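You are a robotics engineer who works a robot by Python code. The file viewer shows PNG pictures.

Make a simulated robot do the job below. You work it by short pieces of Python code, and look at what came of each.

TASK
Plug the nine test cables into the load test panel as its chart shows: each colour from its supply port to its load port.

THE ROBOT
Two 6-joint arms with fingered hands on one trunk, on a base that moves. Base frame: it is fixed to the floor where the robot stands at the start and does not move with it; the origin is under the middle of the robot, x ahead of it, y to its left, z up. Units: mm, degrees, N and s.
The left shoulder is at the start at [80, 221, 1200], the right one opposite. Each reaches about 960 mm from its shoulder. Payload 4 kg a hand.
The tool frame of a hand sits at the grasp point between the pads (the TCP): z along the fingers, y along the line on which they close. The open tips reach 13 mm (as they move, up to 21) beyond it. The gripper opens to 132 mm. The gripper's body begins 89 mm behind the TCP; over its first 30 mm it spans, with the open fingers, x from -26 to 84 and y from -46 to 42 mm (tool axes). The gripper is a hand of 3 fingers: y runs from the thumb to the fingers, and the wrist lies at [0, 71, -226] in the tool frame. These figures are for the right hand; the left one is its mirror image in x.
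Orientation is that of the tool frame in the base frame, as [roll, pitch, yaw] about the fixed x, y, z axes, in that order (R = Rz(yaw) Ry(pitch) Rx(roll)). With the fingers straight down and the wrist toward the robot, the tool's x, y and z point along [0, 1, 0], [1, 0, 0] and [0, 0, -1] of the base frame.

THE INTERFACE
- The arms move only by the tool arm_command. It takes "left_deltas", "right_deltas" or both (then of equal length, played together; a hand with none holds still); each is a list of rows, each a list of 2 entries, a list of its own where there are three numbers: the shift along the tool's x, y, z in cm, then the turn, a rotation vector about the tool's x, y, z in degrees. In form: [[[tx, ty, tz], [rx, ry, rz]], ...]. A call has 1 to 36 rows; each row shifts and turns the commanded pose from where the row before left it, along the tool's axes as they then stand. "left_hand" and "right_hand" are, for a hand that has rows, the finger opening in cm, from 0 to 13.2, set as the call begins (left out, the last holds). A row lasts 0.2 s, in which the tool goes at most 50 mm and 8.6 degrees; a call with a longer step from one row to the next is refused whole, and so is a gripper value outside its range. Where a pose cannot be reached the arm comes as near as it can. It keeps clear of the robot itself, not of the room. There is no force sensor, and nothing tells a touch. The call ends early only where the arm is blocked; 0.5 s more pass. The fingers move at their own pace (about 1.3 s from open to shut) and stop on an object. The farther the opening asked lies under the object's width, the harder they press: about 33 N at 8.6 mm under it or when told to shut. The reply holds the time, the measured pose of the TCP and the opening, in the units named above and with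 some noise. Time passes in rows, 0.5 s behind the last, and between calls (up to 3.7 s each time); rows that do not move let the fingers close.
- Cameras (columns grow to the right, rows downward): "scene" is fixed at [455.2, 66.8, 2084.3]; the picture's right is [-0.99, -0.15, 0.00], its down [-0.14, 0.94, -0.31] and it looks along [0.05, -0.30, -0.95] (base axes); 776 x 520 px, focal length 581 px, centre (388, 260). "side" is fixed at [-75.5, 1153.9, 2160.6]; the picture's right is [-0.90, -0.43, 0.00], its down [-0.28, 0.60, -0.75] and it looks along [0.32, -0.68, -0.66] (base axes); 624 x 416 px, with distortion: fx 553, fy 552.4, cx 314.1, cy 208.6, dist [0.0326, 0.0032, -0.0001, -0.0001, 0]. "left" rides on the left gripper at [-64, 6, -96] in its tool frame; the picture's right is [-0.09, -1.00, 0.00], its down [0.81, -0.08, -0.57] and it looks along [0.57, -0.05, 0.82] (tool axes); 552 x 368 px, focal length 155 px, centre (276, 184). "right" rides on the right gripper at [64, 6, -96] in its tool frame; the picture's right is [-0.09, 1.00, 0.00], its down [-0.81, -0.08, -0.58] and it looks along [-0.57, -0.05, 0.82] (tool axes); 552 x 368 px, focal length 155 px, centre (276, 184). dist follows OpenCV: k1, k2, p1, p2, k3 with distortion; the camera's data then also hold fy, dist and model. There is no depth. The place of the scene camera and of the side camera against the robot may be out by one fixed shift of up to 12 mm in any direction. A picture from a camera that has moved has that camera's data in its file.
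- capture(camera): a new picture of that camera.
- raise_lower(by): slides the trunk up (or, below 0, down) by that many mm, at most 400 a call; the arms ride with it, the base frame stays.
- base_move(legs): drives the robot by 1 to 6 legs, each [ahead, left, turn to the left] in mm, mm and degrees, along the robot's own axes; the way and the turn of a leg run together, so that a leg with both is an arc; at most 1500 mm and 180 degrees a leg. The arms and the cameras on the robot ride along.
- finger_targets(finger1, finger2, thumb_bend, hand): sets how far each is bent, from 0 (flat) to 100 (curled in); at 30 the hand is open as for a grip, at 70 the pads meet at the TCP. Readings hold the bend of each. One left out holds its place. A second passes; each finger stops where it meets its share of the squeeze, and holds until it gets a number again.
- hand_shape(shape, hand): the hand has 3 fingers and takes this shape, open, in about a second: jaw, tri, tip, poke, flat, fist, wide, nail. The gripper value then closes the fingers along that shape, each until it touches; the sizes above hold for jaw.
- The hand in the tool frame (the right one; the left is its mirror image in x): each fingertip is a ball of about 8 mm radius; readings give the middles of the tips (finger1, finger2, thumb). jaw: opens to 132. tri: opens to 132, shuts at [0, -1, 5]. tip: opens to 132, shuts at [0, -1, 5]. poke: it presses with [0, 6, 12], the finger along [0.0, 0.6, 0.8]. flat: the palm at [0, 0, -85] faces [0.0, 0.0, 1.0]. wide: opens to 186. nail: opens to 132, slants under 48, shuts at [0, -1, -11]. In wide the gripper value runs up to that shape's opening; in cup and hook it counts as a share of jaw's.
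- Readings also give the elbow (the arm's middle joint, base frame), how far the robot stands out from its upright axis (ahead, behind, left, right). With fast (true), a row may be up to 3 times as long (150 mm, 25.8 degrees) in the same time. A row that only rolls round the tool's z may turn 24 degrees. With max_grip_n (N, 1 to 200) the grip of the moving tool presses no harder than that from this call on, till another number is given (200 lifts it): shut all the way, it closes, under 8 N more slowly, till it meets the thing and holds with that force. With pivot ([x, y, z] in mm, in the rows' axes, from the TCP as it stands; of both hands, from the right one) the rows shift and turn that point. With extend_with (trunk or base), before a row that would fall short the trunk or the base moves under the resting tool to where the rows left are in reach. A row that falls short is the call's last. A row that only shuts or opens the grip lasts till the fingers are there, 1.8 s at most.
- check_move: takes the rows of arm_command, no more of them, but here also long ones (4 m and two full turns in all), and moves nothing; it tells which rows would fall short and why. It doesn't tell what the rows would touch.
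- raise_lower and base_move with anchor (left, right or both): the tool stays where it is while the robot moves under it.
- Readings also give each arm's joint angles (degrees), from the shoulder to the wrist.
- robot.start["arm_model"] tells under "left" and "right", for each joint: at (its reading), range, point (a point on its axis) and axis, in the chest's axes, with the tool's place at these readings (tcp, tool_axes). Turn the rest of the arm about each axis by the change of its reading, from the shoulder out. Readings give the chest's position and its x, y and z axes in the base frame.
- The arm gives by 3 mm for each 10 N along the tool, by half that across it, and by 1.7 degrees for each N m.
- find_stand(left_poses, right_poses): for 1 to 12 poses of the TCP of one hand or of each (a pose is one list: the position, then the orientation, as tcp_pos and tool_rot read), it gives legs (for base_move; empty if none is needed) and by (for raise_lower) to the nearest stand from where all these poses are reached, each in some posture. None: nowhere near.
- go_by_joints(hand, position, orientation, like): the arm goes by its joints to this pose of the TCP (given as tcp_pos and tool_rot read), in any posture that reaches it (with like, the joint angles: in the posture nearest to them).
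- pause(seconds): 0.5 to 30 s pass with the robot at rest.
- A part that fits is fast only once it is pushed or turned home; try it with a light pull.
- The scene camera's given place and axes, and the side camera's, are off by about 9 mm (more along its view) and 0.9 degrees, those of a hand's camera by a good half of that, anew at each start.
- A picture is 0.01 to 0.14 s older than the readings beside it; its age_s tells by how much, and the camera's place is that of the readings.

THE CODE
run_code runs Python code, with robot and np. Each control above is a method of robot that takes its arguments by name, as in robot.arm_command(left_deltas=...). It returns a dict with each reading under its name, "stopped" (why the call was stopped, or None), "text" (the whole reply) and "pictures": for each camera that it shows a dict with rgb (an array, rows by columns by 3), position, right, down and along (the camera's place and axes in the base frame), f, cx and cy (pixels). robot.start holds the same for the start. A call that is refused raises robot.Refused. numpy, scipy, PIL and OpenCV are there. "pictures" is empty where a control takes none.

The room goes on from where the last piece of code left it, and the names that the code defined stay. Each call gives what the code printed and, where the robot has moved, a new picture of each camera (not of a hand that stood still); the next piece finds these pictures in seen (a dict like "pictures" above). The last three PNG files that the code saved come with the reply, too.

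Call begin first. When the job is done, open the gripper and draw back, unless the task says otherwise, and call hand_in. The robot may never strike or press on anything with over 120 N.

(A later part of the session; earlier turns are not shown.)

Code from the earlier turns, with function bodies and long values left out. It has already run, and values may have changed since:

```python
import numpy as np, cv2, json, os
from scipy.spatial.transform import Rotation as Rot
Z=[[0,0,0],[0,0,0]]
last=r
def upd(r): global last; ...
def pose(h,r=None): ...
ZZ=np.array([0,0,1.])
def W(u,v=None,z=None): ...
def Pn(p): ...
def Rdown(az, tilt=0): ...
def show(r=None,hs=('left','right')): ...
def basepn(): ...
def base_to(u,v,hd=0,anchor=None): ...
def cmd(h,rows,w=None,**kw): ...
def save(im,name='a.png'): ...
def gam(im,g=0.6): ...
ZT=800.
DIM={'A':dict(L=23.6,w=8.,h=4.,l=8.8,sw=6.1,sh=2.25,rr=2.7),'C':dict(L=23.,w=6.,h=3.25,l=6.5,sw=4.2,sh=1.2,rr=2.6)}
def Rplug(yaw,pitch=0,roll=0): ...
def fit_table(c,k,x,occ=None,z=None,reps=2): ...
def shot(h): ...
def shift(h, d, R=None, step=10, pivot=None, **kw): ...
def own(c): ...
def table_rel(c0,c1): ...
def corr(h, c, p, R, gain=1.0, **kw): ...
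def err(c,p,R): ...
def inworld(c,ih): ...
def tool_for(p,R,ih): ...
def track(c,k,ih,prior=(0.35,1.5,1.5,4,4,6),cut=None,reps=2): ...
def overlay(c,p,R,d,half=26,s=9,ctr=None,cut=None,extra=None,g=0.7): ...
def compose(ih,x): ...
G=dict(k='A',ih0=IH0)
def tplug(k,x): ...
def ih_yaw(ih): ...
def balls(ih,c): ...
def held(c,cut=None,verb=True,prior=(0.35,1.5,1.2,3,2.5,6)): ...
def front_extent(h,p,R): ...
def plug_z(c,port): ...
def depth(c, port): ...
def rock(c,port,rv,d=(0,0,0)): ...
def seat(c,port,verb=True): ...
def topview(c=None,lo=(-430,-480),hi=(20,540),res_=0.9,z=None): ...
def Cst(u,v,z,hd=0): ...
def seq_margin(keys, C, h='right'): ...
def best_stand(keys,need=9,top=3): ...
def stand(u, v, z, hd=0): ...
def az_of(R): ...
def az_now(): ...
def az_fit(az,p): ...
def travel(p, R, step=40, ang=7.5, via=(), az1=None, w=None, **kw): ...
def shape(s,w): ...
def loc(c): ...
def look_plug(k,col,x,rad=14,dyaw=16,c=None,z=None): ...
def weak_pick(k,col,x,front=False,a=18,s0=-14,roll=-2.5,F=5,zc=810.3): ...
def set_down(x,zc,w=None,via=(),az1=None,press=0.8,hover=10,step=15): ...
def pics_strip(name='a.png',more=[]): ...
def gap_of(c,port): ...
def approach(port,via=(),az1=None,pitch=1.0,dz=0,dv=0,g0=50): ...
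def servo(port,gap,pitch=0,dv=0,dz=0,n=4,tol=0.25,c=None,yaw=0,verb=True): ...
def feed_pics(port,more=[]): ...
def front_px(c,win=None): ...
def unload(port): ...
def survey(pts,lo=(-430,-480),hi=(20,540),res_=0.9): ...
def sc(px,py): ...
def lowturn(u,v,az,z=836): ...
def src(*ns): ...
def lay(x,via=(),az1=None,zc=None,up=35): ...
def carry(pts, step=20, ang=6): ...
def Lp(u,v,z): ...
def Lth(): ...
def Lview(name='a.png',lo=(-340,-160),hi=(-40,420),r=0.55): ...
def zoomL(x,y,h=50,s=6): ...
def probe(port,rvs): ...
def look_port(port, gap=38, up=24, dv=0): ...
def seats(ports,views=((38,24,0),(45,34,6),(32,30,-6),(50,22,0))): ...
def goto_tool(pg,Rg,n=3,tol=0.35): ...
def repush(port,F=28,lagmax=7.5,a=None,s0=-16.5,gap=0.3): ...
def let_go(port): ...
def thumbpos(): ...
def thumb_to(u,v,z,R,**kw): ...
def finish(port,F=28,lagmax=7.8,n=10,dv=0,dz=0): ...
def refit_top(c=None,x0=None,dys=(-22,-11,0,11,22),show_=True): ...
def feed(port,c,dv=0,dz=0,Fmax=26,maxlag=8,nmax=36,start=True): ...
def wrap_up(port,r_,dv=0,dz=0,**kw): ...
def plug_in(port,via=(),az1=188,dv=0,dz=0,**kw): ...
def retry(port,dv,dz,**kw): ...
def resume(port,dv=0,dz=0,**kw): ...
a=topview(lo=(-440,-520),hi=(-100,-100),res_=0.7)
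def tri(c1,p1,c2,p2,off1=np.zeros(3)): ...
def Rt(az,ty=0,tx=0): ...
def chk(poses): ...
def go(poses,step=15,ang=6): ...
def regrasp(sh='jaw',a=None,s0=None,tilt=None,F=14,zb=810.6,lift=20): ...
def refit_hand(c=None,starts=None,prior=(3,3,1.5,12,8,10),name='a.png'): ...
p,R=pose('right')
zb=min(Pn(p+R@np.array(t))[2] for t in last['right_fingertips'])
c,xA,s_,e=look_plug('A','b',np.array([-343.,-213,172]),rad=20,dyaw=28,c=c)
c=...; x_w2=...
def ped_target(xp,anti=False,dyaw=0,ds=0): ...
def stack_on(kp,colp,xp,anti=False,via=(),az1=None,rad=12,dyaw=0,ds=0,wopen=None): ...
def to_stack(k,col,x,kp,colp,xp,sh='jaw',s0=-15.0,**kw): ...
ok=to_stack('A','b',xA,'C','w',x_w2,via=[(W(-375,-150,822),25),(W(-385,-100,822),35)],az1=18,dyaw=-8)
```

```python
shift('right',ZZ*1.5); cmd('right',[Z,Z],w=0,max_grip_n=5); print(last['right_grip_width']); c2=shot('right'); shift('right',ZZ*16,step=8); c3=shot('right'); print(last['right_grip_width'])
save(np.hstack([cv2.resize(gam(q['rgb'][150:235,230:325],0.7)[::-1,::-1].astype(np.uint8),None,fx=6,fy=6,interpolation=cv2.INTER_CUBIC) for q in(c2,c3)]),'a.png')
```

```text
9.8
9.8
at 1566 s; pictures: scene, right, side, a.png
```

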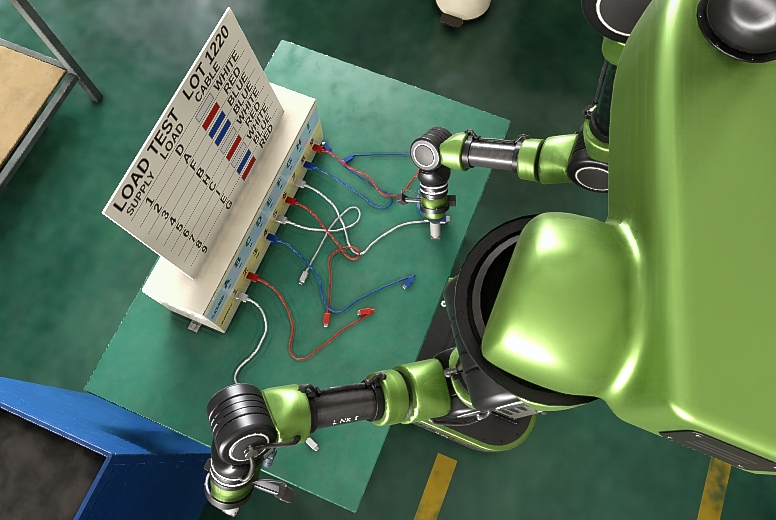

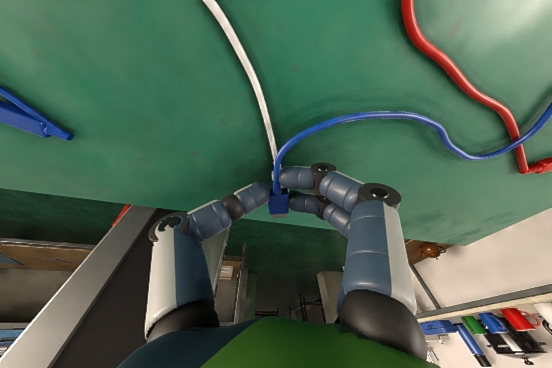

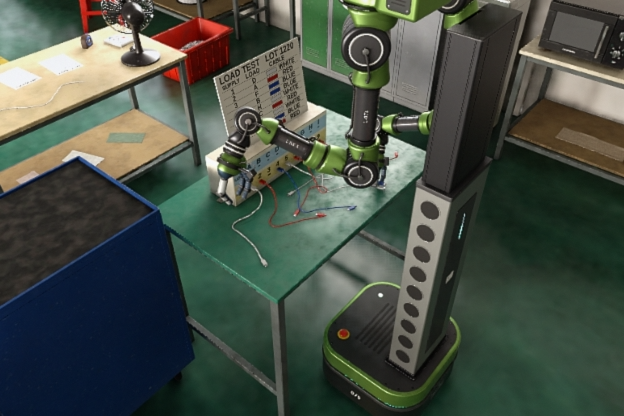

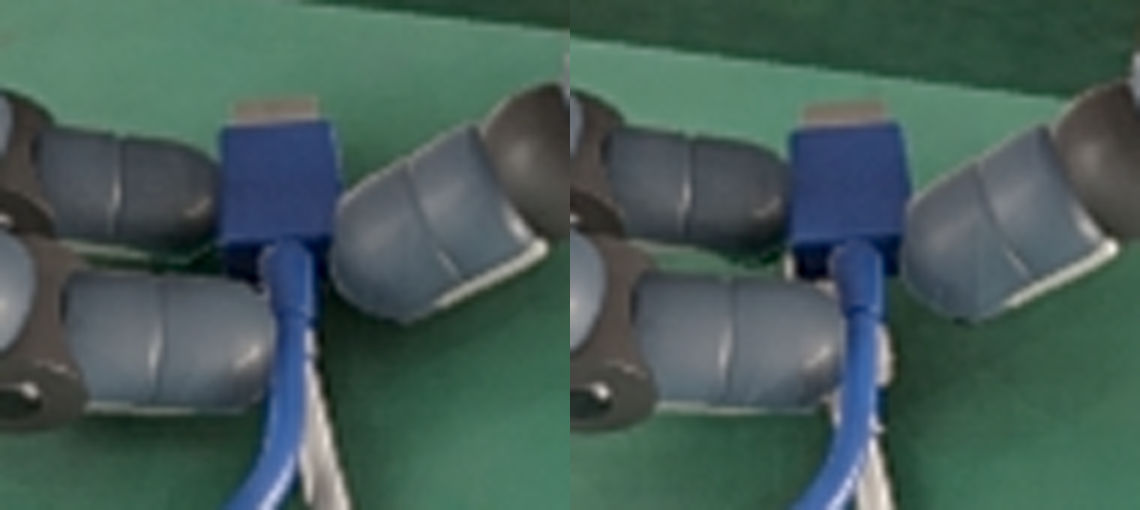

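```python
travel(W(-335,-262,818),Rdown(-35),via=[(W(-345,-200,818),-5)],az1=-35,step=10)
def drop_here(w=26,zb=813):
    p,R=pose('right'); z=min(Pn(p+R@np.array(t))[2] for t in last['right_fingertips']); shift('right',ZZ*(zb-z),step=5); cmd('right',[Z],w=w,max_grip_n=30); shift('right',ZZ*35)
drop_here(); c=shot('right')
c,xA,s_,e=look_plug('A','b',np.array([-348.,-246,125]),rad=20,dyaw=28,c=c); print(xA,s_,e)
c,x_w2,s_,e=look_plug('C','w',x_w2,rad=15,dyaw=24,c=c); print(x_w2,s_,e)
save(topview(c,lo=(-420,-380),hi=(-200,-80),res_=0.35),'a.png')
```

```text
[-354.37 -255.04  162.49] 1.0710138 0.8705507844990331
[-367.56 -168.15  221.59] 0.6628243 1.1340869647695349
at 1573 s; pictures: scene, right, side, a.png
```

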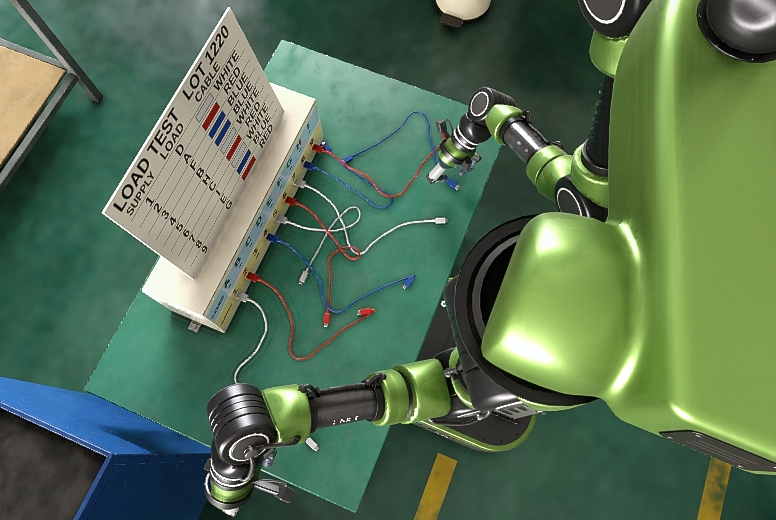

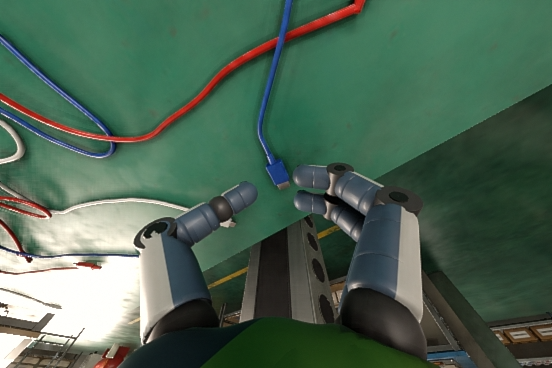

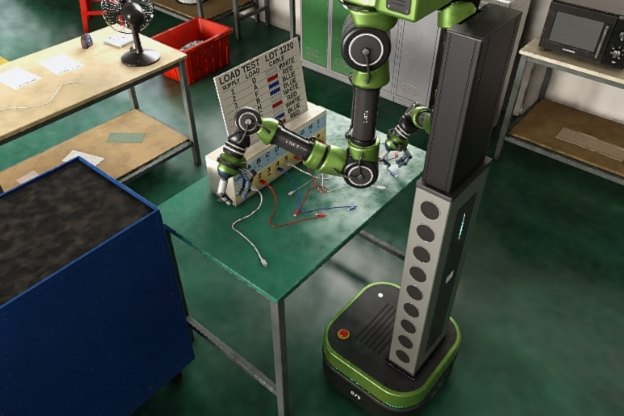

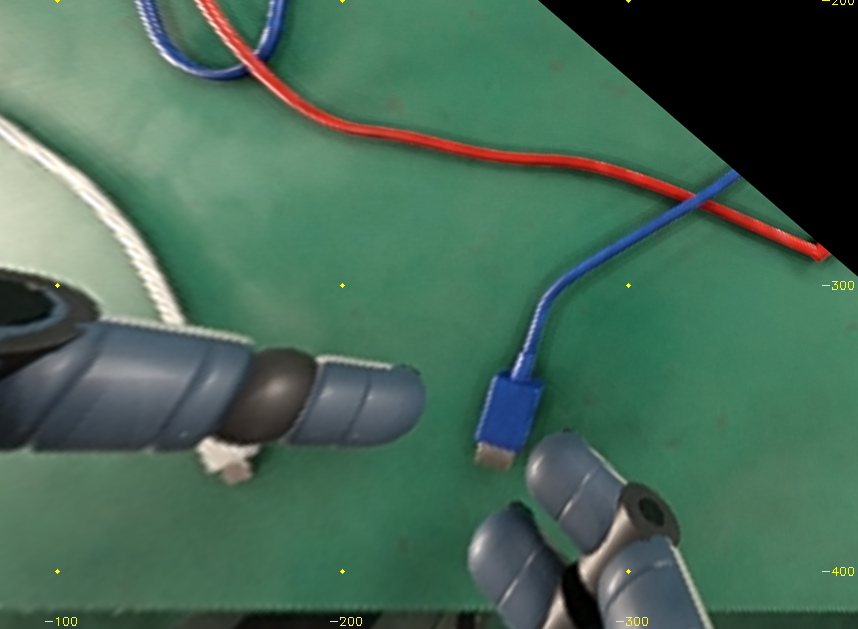

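```python
travel(W(-345,-155,845),Rdown(35),az1=35); c=shot('right'); c,x_w2,s_,e=look_plug('C','w',np.array([-362.,-160,205]),rad=15,dyaw=24,c=c); print(x_w2,s_,e)
ok=weak_pick('C','w',x_w2); print(ok)
if ok:
    pt,Rt_=tool_for(W(-345,-212,815),Rplug(125),G['ih']); travel(pt,Rt_,az1=az_of(Rt_),step=10); upd(robot.pause(seconds=1))
    x_w2=lay(np.array([-345.,-208,150]))
    c=shot('right'); save(topview(c,lo=(-420,-350),hi=(-200,-60),res_=0.35),'a.png')
```

```text
[-361.17 -161.2   203.94] 1.2719836 0.5206418897370647
pick [-360.68 -162.11  205.88] sc 1.28 z 0.5 [0.73 0.32 1.11] w 4.9 5.0 fit [-0.15 -0.28  0.65 -1.8  -0.95  7.91] 0.66
True
laid [-349.12 -219.13  197.37] 0.6 0.86
at 1593 s; pictures: scene, right, side, a.png
```

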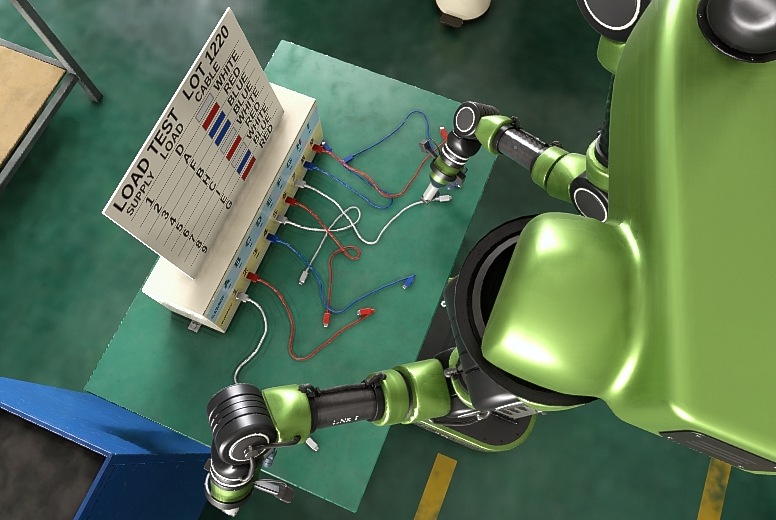

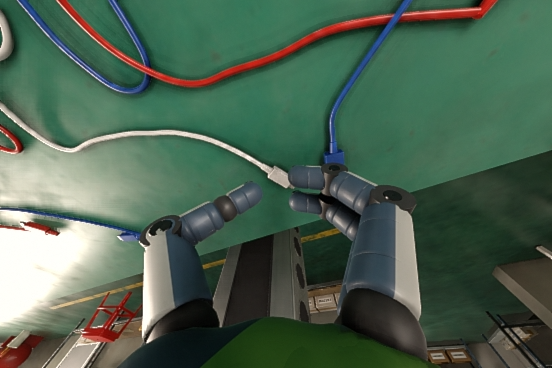

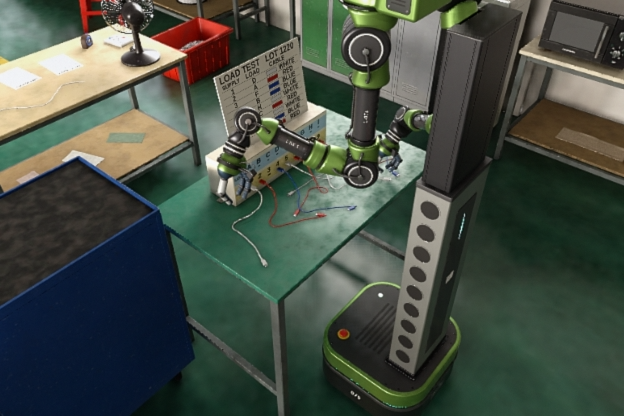

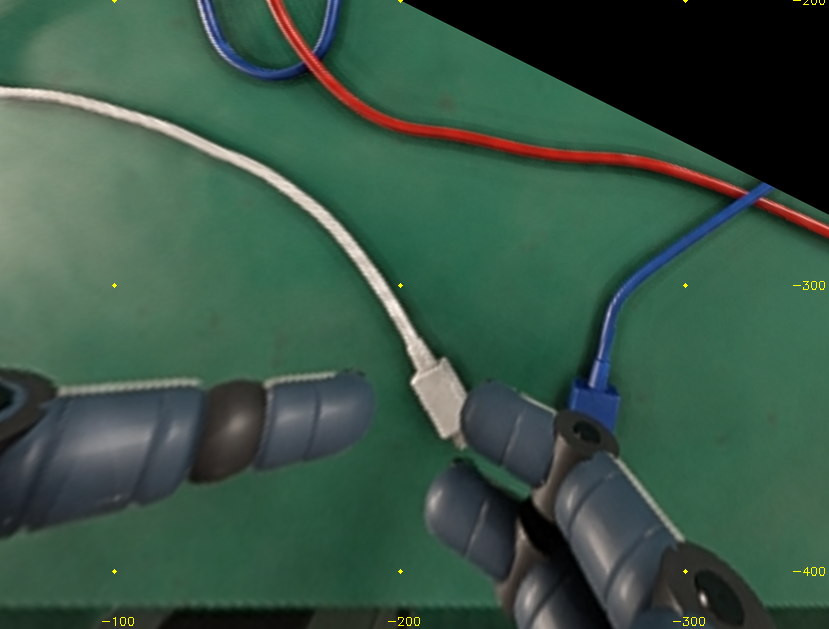

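```python
travel(W(-340,-240,850),Rdown(15),az1=15); c=shot('right'); c,x_w2,s_,e=look_plug('C','w',np.array([-351.,-220,205]),rad=12,dyaw=20,c=c); print(x_w2,s_,e)
c,xA,s_,e=look_plug('A','b',np.array([-358.,-266,174]),rad=12,dyaw=20,c=c); print(xA,s_,e)
ok=weak_pick('A','b',xA)
if ok:
    pt,Rt_=tool_for(W(-345,-225,822),Rplug(262),G['ih']); travel(pt,Rt_,az1=az_of(Rt_),step=10); upd(robot.pause(seconds=2))
    ok=stack_on('C','w',x_w2,dyaw=-4); save(np.hstack(G['spics'])); print(ok)
```

```text
[-350.81 -221.36  209.56] 1.2342811 0.5315528257308375
[-359.1  -264.94  168.28] 0.9526545 1.0495723050024008
pick [-357.78 -264.58  169.41] sc 1.29 z 0.3 [-0.09 -0.35  0.72] w 9.6 9.5 fit [ 0.46  0.53 -0.58 -2.68  2.34  3.51] 0.73
[(np.float64(0.86), [-352.2, -212.3, 186.1]), (np.float64(0.92), [-352.1, -212.5, 186.5]), (np.float64(0.92), [-352.1, -212.5, 186.5]), (np.float64(0.92), [-352.1, -212.5, 186.5])]
6d [ 0.87  0.68 -1.05  3.48  0.12  0.99] 0.91
stack: pedestal [-348.93 -221.34  209.75] sc 1.28 err [-0.63 -0.23  0.14] on top [-352.22 -212.29  186.07] [-0.66 -4.83] dyaw -24 tilt [3.48 0.12 0.99] 0.92
False
at 1615 s; pictures: scene, right, side, a.png
```

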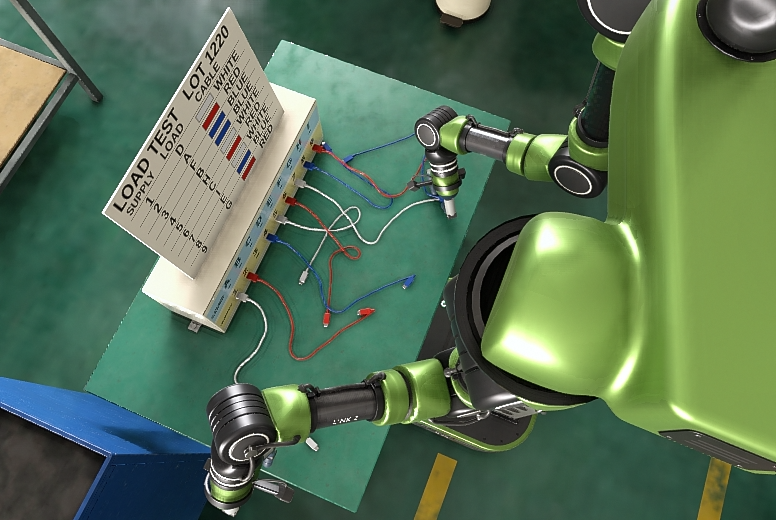

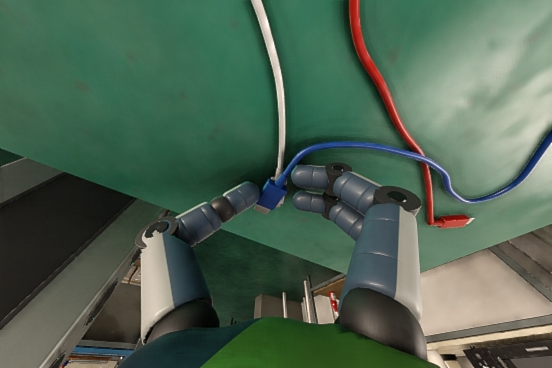

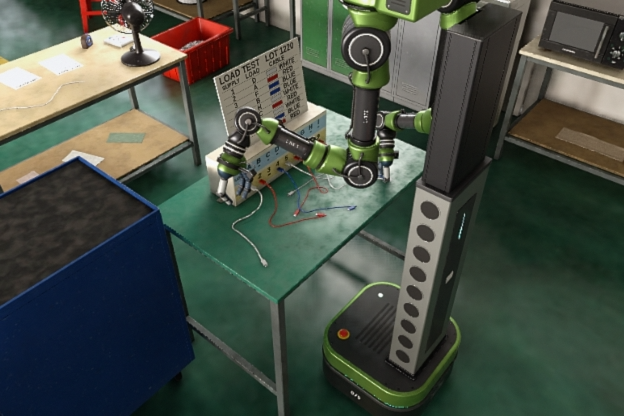

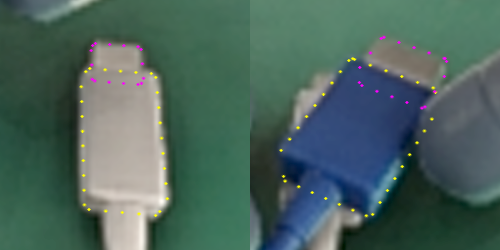

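```python
ih_old=G['ih']
cmd('right',[Z,Z],w=0,max_grip_n=5); print(last['right_grip_width']); shift('right',ZZ*14,step=8); c3=shot('right'); G['ih0']=ih_old
best=[]
for dx in(0,3):
    for dz in(-2,0,2):
        for pt_ in(0,10):
            ih2,x,e=track(c3,'A',compose(ih_old,np.array([dx,0,dz,0,pt_,0.])),prior=(3,3,1.5,6,6,8),reps=3); best.append((e,ih2))
best.sort(key=lambda t:t[0])
for e,ih in best[:4]: print(round(e,2),ih_old[1].T@(ih[0]-ih_old[0]),np.degrees(Rot.from_matrix(ih_old[1].T@ih[1]).as_rotvec()))
ih=best[0][1]; save(np.hstack([overlay(c3,*inworld(c3,ih),None,half=28,s=8),overlay(c3,*inworld(c3,ih),DIM['A'],half=28,s=8)]),'a.png')
p,R=pose('right'); travel(W(-335,-215,823),Rdown(100)@Rdown(az_now()).T@R,az1=100,step=10); upd(robot.pause(seconds=25))
```

```text
6.9
0.93 [ 4.36 -1.32 -1.82] [-2.47 17.78  1.47]
0.93 [ 5.87 -1.23 -3.28] [-1.09 18.07  3.66]
1.02 [ 2.91 -1.92  0.7 ] [-2.3   0.78  1.62]
1.02 [ 2.27 -2.    1.28] [-2.27  1.3   1.74]
at 1645 s; pictures: scene, right, side, a.png
```

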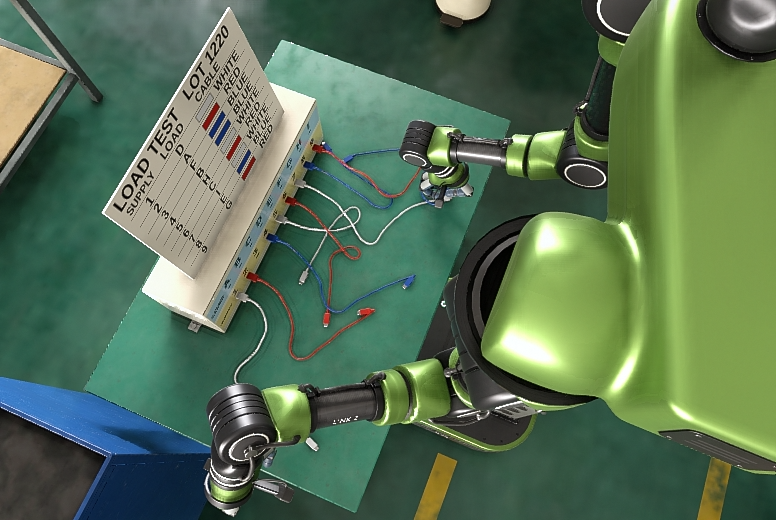

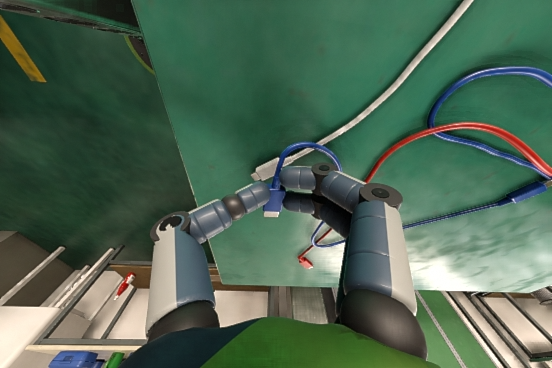

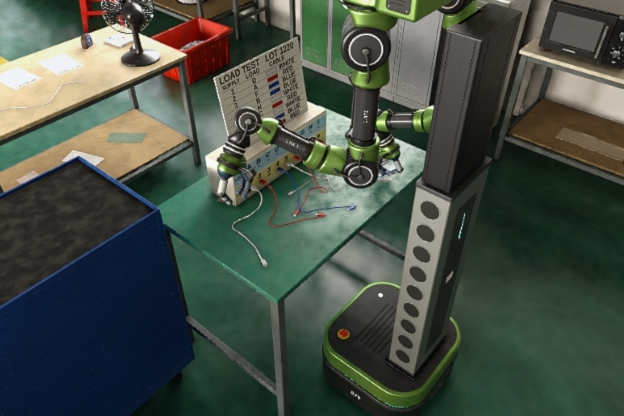

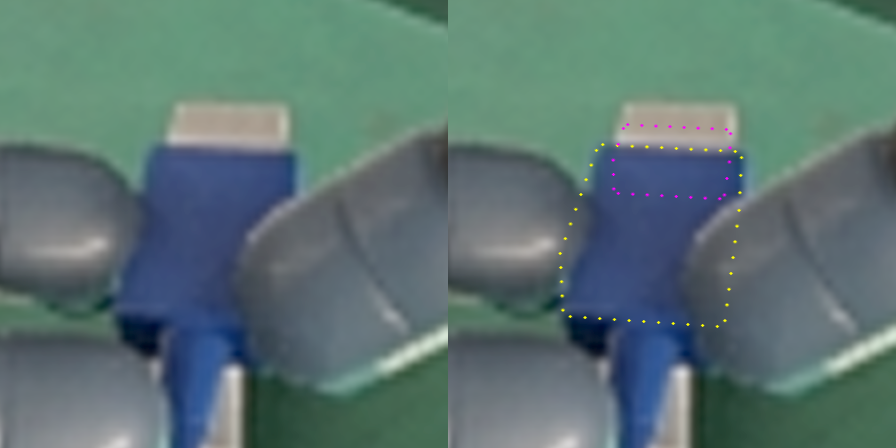

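```python
p,R=pose('right'); travel(W(-335,-262,820),Rdown(48)@Rdown(az_now()).T@R,az1=48,step=10); drop_here(w=30,zb=812); c=shot('right')
c,xA,s_,e=look_plug('A','b',np.array([-352.,-272,205]),rad=22,dyaw=40,c=c); print(xA,s_,e)
save(topview(c,lo=(-420,-380),hi=(-200,-120),res_=0.35),'a.png')
```

```text
[-355.09 -265.82  204.64] 1.2805794 0.6576554916157424
at 1651 s; pictures: scene, right, side, a.png
```

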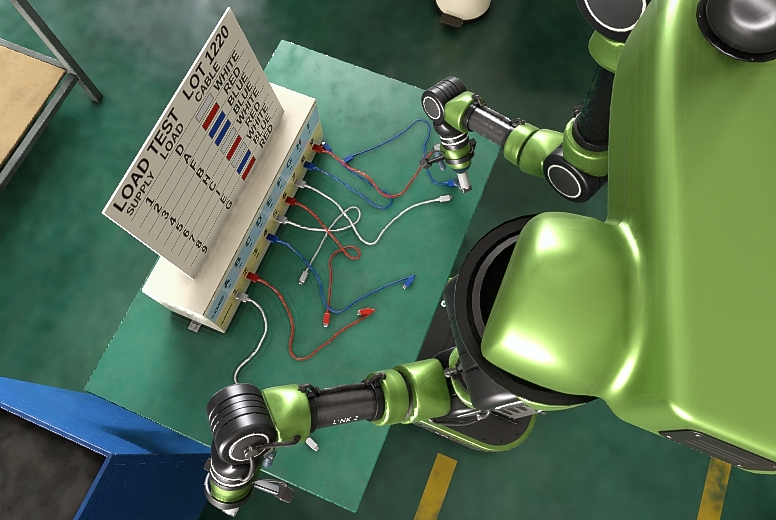

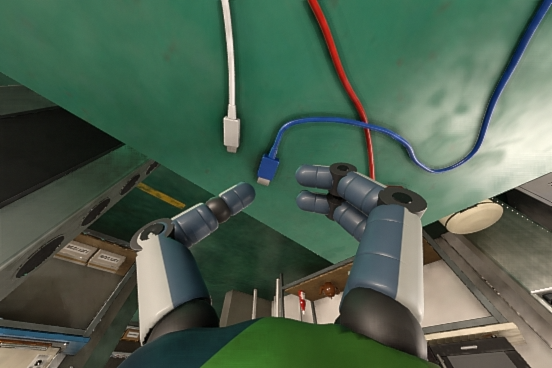

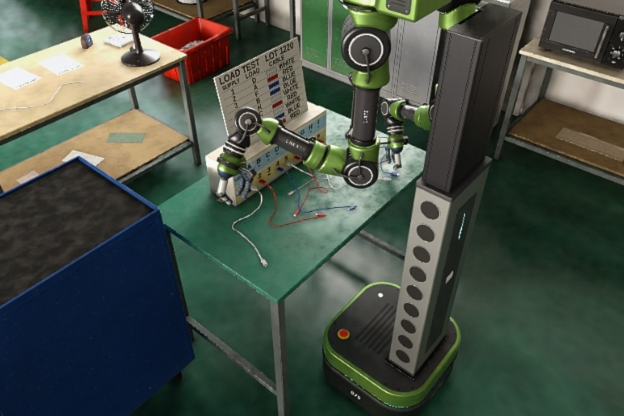

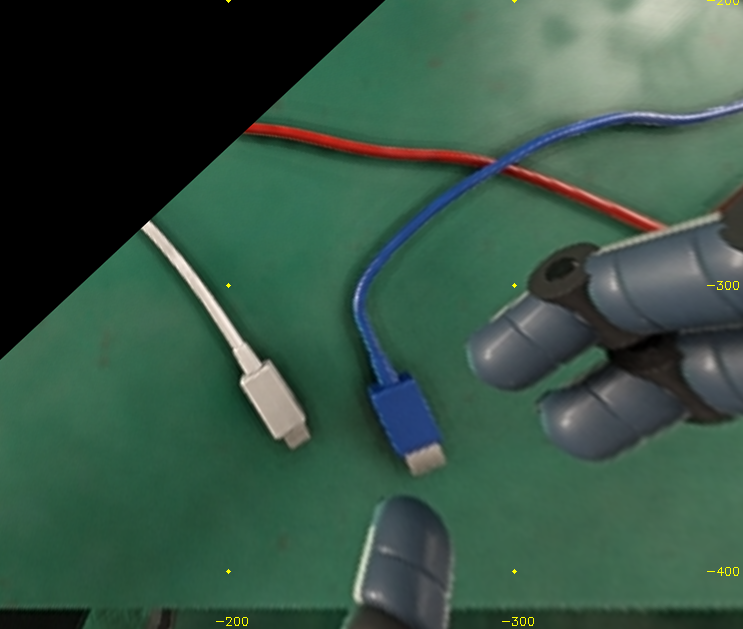

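```python
ok=weak_pick('A','b',xA)
if ok:
    pt,Rt_=tool_for(W(-352,-175,822),Rplug(240),G['ih']); travel(pt,Rt_,az1=az_of(Rt_),step=10); upd(robot.pause(seconds=6))
    ok=stack_on('C','w',x_w2,dyaw=-4); save(np.hstack(G['spics']),'b.png'); print(ok)
    if ok: regrasp('jaw',s0=-15); pics_strip()
```

```text
pick [-354.94 -263.7   203.55] sc 1.29 z 0.1 [0.11 0.07 0.12] w 12.1 12.3 fit [-0.17  1.99 -1.74 -2.43  1.01  5.98] 0.72
[(np.float64(0.87), [-353.0, -213.4, 190.9]), (np.float64(0.87), [-353.0, -213.3, 190.8]), (np.float64(0.87), [-353.0, -213.3, 190.8]), (np.float64(1.2), [-352.6, -214.7, 181.0])]
6d [ 0.53  0.25 -0.8   2.45  1.37  0.41] 0.85
stack: pedestal [-349.66 -221.3   213.34] sc 1.30 err [-0.47  0.06  0.12] on top [-352.99 -213.36  190.91] [-0.7  -4.04] dyaw -22 tilt [2.45 1.37 0.41] 0.87
True
regrasp err [-0.42  0.01  0.17] w 9.1 fit [0.16 0.69 0.14 1.01 2.45 7.33] 0.82 balls [-33.28   8.91  -0.46 -10.81  13.28   1.62 -18.3  -13.5    2.65]
at 1683 s; pictures: scene, right, side, b.png, a.png
```

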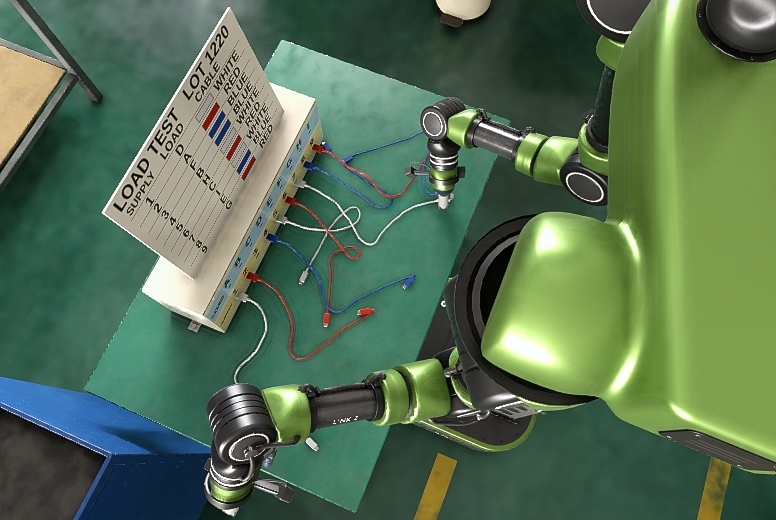

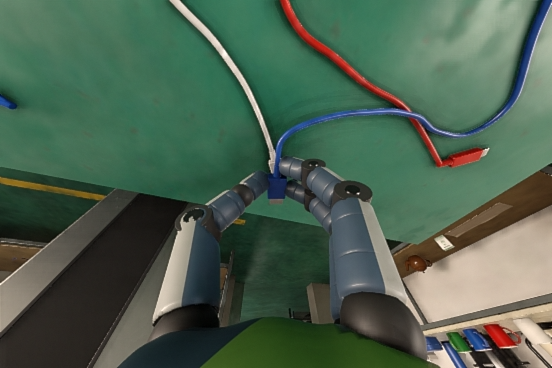

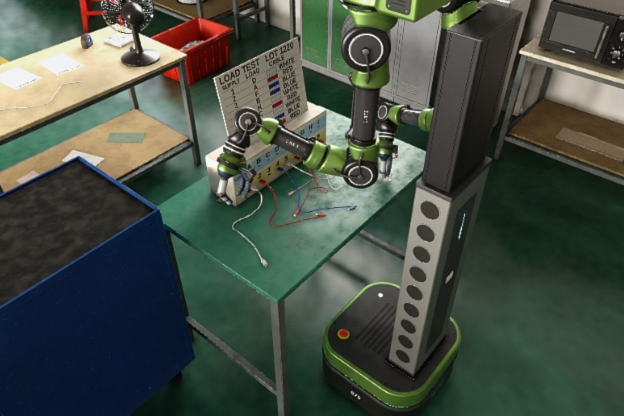

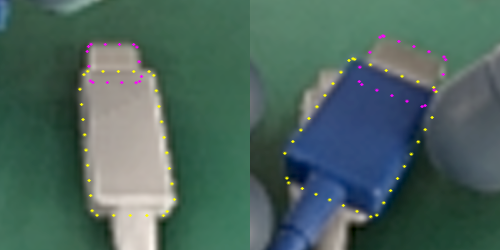

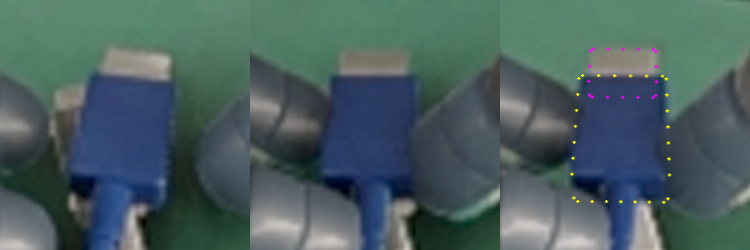

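```python
carry([(-355,-270,837,70),(-340,-320,836,120),(-310,-350,860,165),(-270,-360,1000,195)],step=12)
base_to(-760,130,anchor='right')
R=Rt(200,-38,-5); go([(W(-240,-350,1130),Rt(200,-15,-2)),(W(-235,-340,1265),R)],step=12); upd(robot.pause(seconds=2)); save(topview(),'a.png'); show()
```

```text
t 1708.3 stopped None base [65.6, -88.6, -14.9] chest [72.7, -89.1, 1585.9]
  left panel [-425.34  599.25 1116.1 ] rot [-179.8, 0.3, -15.7] w 29.5 q [35.2, -7.3, 0.0, 126.3, -31.6, -92.3, -135.2]
  right panel [-235.75 -339.68 1266.4 ] rot [174.9, 37.7, -174.8] w 9.0 q [40.4, 13.0, 0.0, 123.4, 9.0, -87.4, -134.6]
at 1708 s; pictures: scene, right, left, side, a.png
```

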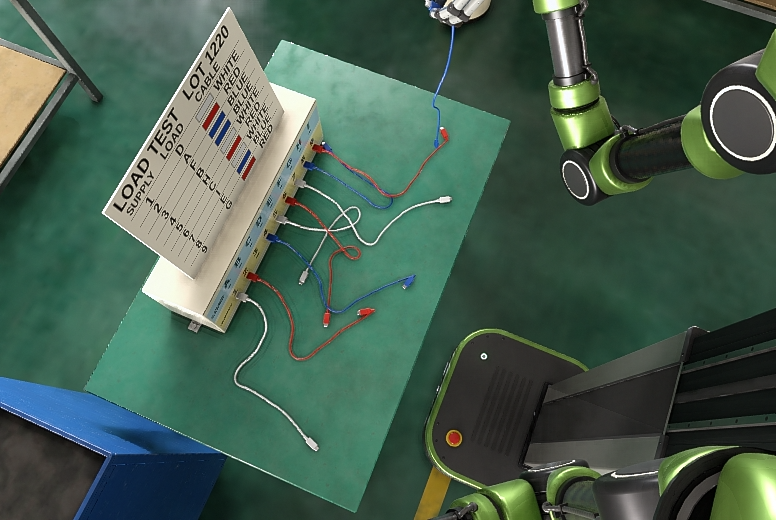

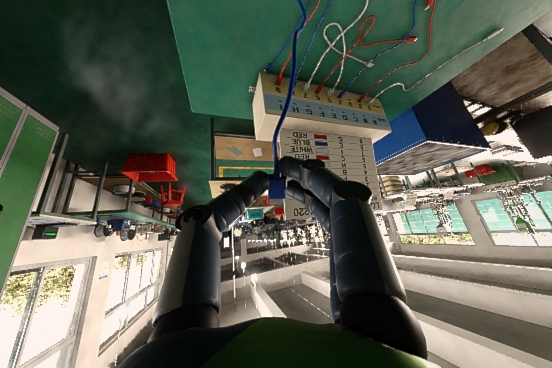

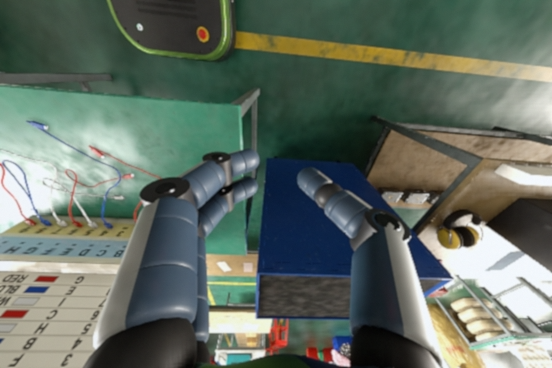

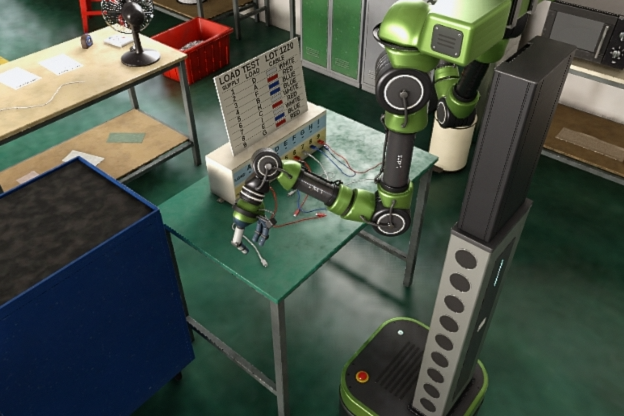

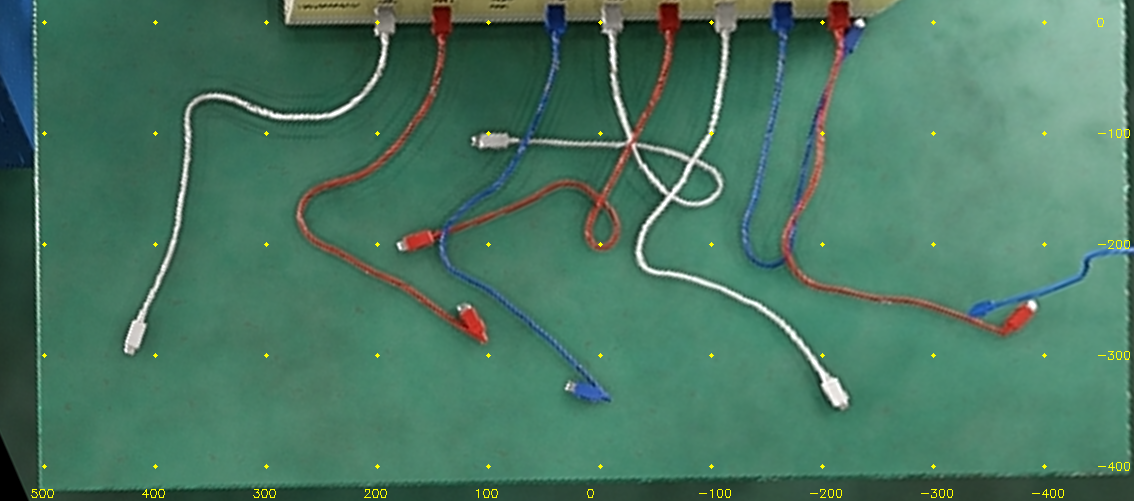

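```python
R=Rt(200,-40,-5)
P1=[(W(-235,-340,1290),R),(W(-260,-200,1290),R),(W(-305,-85,1285),R)]; print(chk(P1))
go(P1,step=12); upd(robot.pause(seconds=2)); a=topview(lo=(-430,-250),hi=(-100,200),res_=0.7); save(a,'a.png')
```

```text
{'joint': -4, 'table': 394, 'panel': 284, 'arm': 306}
Traceback (most recent call last):
  File "code185", line 3, in <module>
    go(P1,step=12); upd(robot.pause(seconds=2)); a=topview(lo=(-430,-250),hi=(-100,200),res_=0.7); save(a,'a.png')
    ~~^^^^^^^^^^^^
  File "code161", line 3, in go
    if o['joint']<1 or o['table']<0 or o['panel']<2 or o['arm']<10: raise RuntimeError(str(o))
                                                                    ^^^^^^^^^^^^^^^^^^^^^^^^^^
RuntimeError: {'joint': -4, 'table': 394, 'panel': 284, 'arm': 306}
at 1708 s; pictures: none, as the robot has not moved
```

```python
base_to(-830,130,anchor='right'); print(basepn(),chk(P1))
go(P1,step=12); upd(robot.pause(seconds=2)); a=topview(lo=(-430,-250),hi=(-100,200),res_=0.7); save(a,'a.png')
```

```text
(array([-823.18,  133.79]), np.float64(-0.2907363450405107)) {'joint': 6, 'table': 415, 'panel': 284, 'arm': 309}
at 1718 s; pictures: scene, right, left, side, a.png
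```

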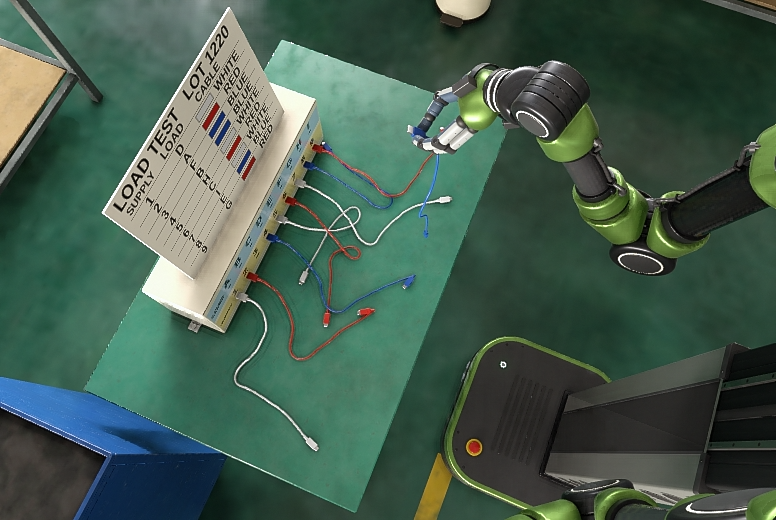

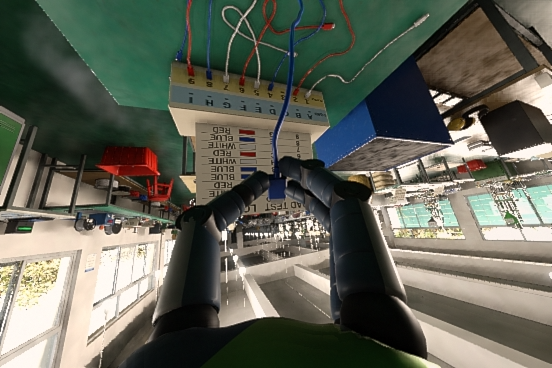

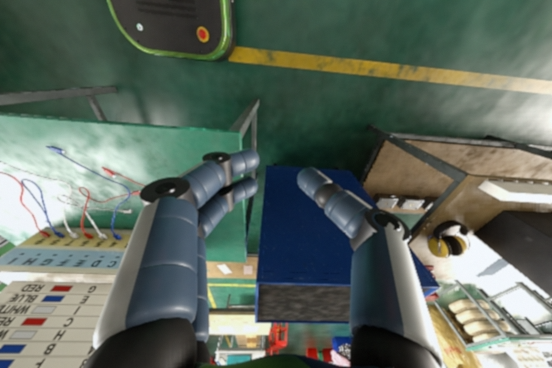

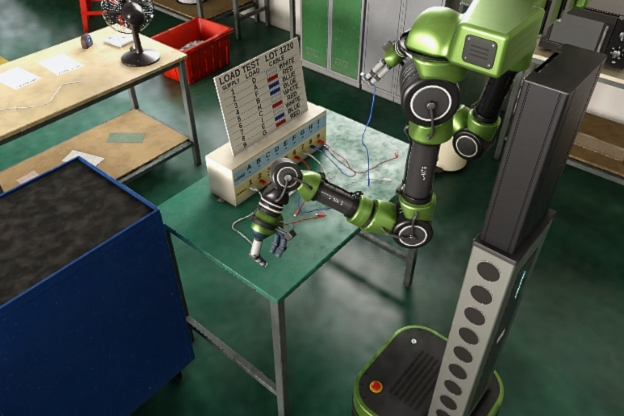

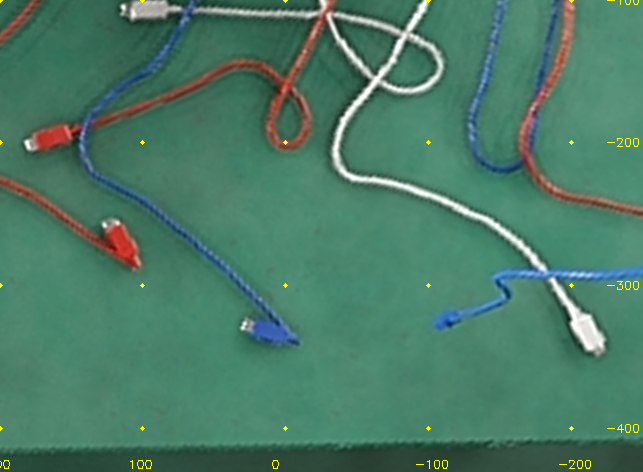

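```python
go([(W(-318,-100,1262),R)],step=8); upd(robot.pause(seconds=1.0))
go([(W(-255,-60,1232),Rt(198,-36,-3)),(W(-185,10,1150),Rt(196,-25,-2)),(W(-150,70,1060),Rt(193,-15,0))],step=12)
base_to(-680,160,anchor='right'); go([(W(-125,95,960),Rt(190,-5,0))],step=12); base_to(-530,165,anchor='right')
save(topview(),'b.png'); show()
```

```text
t 1739.0 stopped None base [301.5, -116.4, -15.0] chest [306.1, -113.3, 1587.6]
  left panel [-194.22  634.28 1116.  ] rot [-179.8, 0.5, -15.9] w 29.5 q [35.2, -7.3, 0.0, 126.3, -31.7, -92.3, -135.2]
  right panel [-122.     94.72  960.  ] rot [179.8, 5.1, 175.5] w 8.9 q [-36.6, -2.6, 0.0, 94.8, -38.7, -104.5, -67.8]
at 1739 s; pictures: scene, right, left, side, b.png
```

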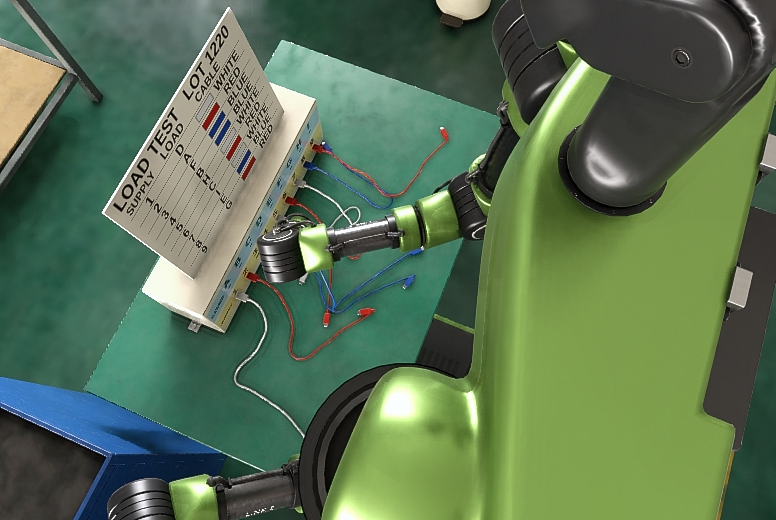

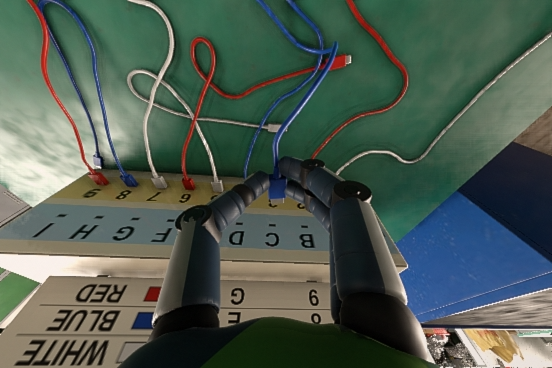

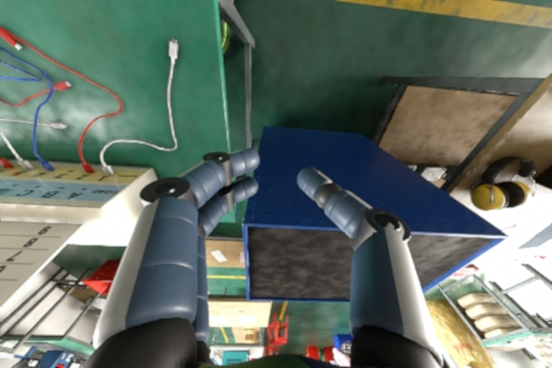

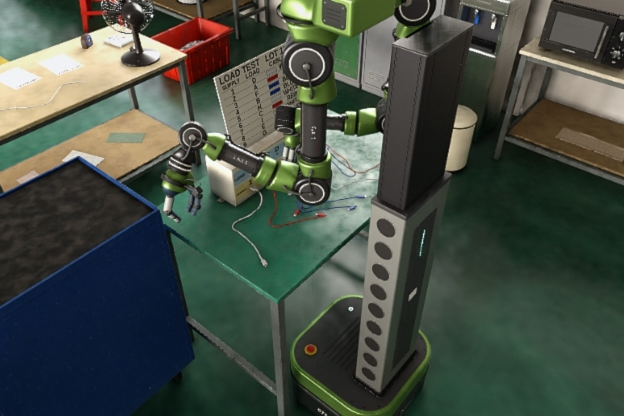

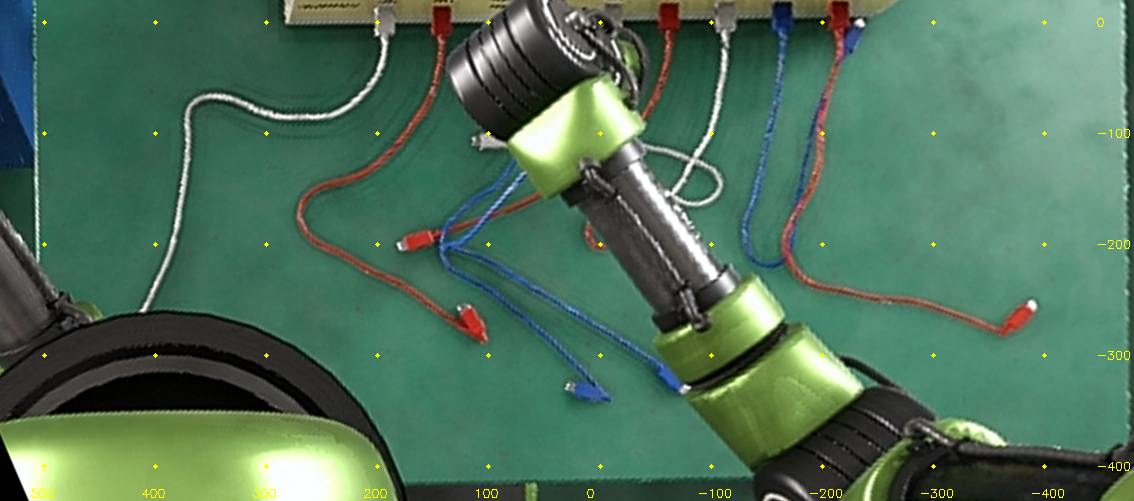

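```python
r_=plug_in('3',via=[W(-100,100,885)]); print(r_); show()
if r_=='home':
    S6=seats('321',views=((38,24,0),(45,34,6),(50,22,0))); travel(W(-120,100,890),Rdown(186),az1=186); base_to(-640,100); save(topview(),'b.png')
```

```text
in hand [ 0.12  1.06  0.18 -2.36  5.9   9.56] 0.7 w 8.9
  in hand [ 0.07  1.15 -0.08 -1.78  3.47  9.08] 0.52 w 8.9
  front extents at home [-13.64  -4.55  -4.37 -16.75 -10.98] f0 -1.21
  servo [-2.69 -0.18  0.11 -0.23  1.07  0.1 ]
[-1.5 -0.4 0.5 g10.2 f-0.4 L-0.2] [-0.7 0.3 -0.1 g10.2 f-0.5 L0.0] [0.5 0.1 0.3 g8.7 f-0.8 L-0.2] [1.3 -0.3 0.0 g8.2 f-0.7 L-0.0] [2.2 -0.0 -0.2 g7.6 f-0.7 L0.2] [2.6 -0.4 -0.4 g7.4 f-0.8 L0.7] [3.5 -0.3 -0.1 g6.4 f-0.9 L0.8] [4.0 -0.4 0.3 g5.5 f-1.0 L1.3] [4.4 -0.2 -0.5 g5.8 f-0.7 L1.9] [5.0 -0.4 -0.4 g5.1 f-0.8 L3.3] [5.4 -0.4 -0.4 g4.8 f-0.8 L3.9] [5.8 -0.4 0.0 g3.9 f-1.0 L4.5] r[8.3 -0.2 -0.1 g1.4 f-0.7 L3.1] r[9.3 0.0 -0.0 g0.6 f-1.0 L3.0]
  3 home 15 w 9.4
  finish [9.7 g0.3 f-1.3 L3.8] [10.0 g0.2 f-1.2 L4.7] [10.3 g0.3 f-1.3 L5.6] [10.5 g0.1 f-1.3 L6.6] [10.6 g0.1 f-1.2 L7.7] [10.7 g0.1 f-1.6 L7.7] [10.7 g0.1 f-1.7 L7.8] [10.8 g-0.0 f-1.8 L7.7] [10.7 g-0.1 f-1.4 L7.9] [10.8 g-0.1 f-2.3 L7.8] w 9.2
seat 3 [ 0.32  0.2  -0.  ] [ 0.26 -0.05 -0.07] 0.68
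home
t 1777.9 stopped None base [301.4, -116.4, -15.0] chest [305.5, -114.6, 1585.6]
  left panel [-191.9  634.9 1115.3] rot [-179.8, 0.4, -15.9] w 29.5 q [35.2, -7.2, 0.0, 126.3, -31.7, -92.3, -135.2]
  right panel [-54.04 100.58 905.8 ] rot [177.3, 9.4, 169.3] w 18.7 q [-31.5, 6.2, 0.0, 75.6, -36.8, -92.6, -57.7]
3 [0.51 0.56 0.51] mean 0.53
2 [-0.05 -0.15 -0.16] mean -0.12
1 [ 0.18 -0.07  0.16] mean 0.09
at 1790 s; pictures: scene, right, left, side, a.png, b.png
```

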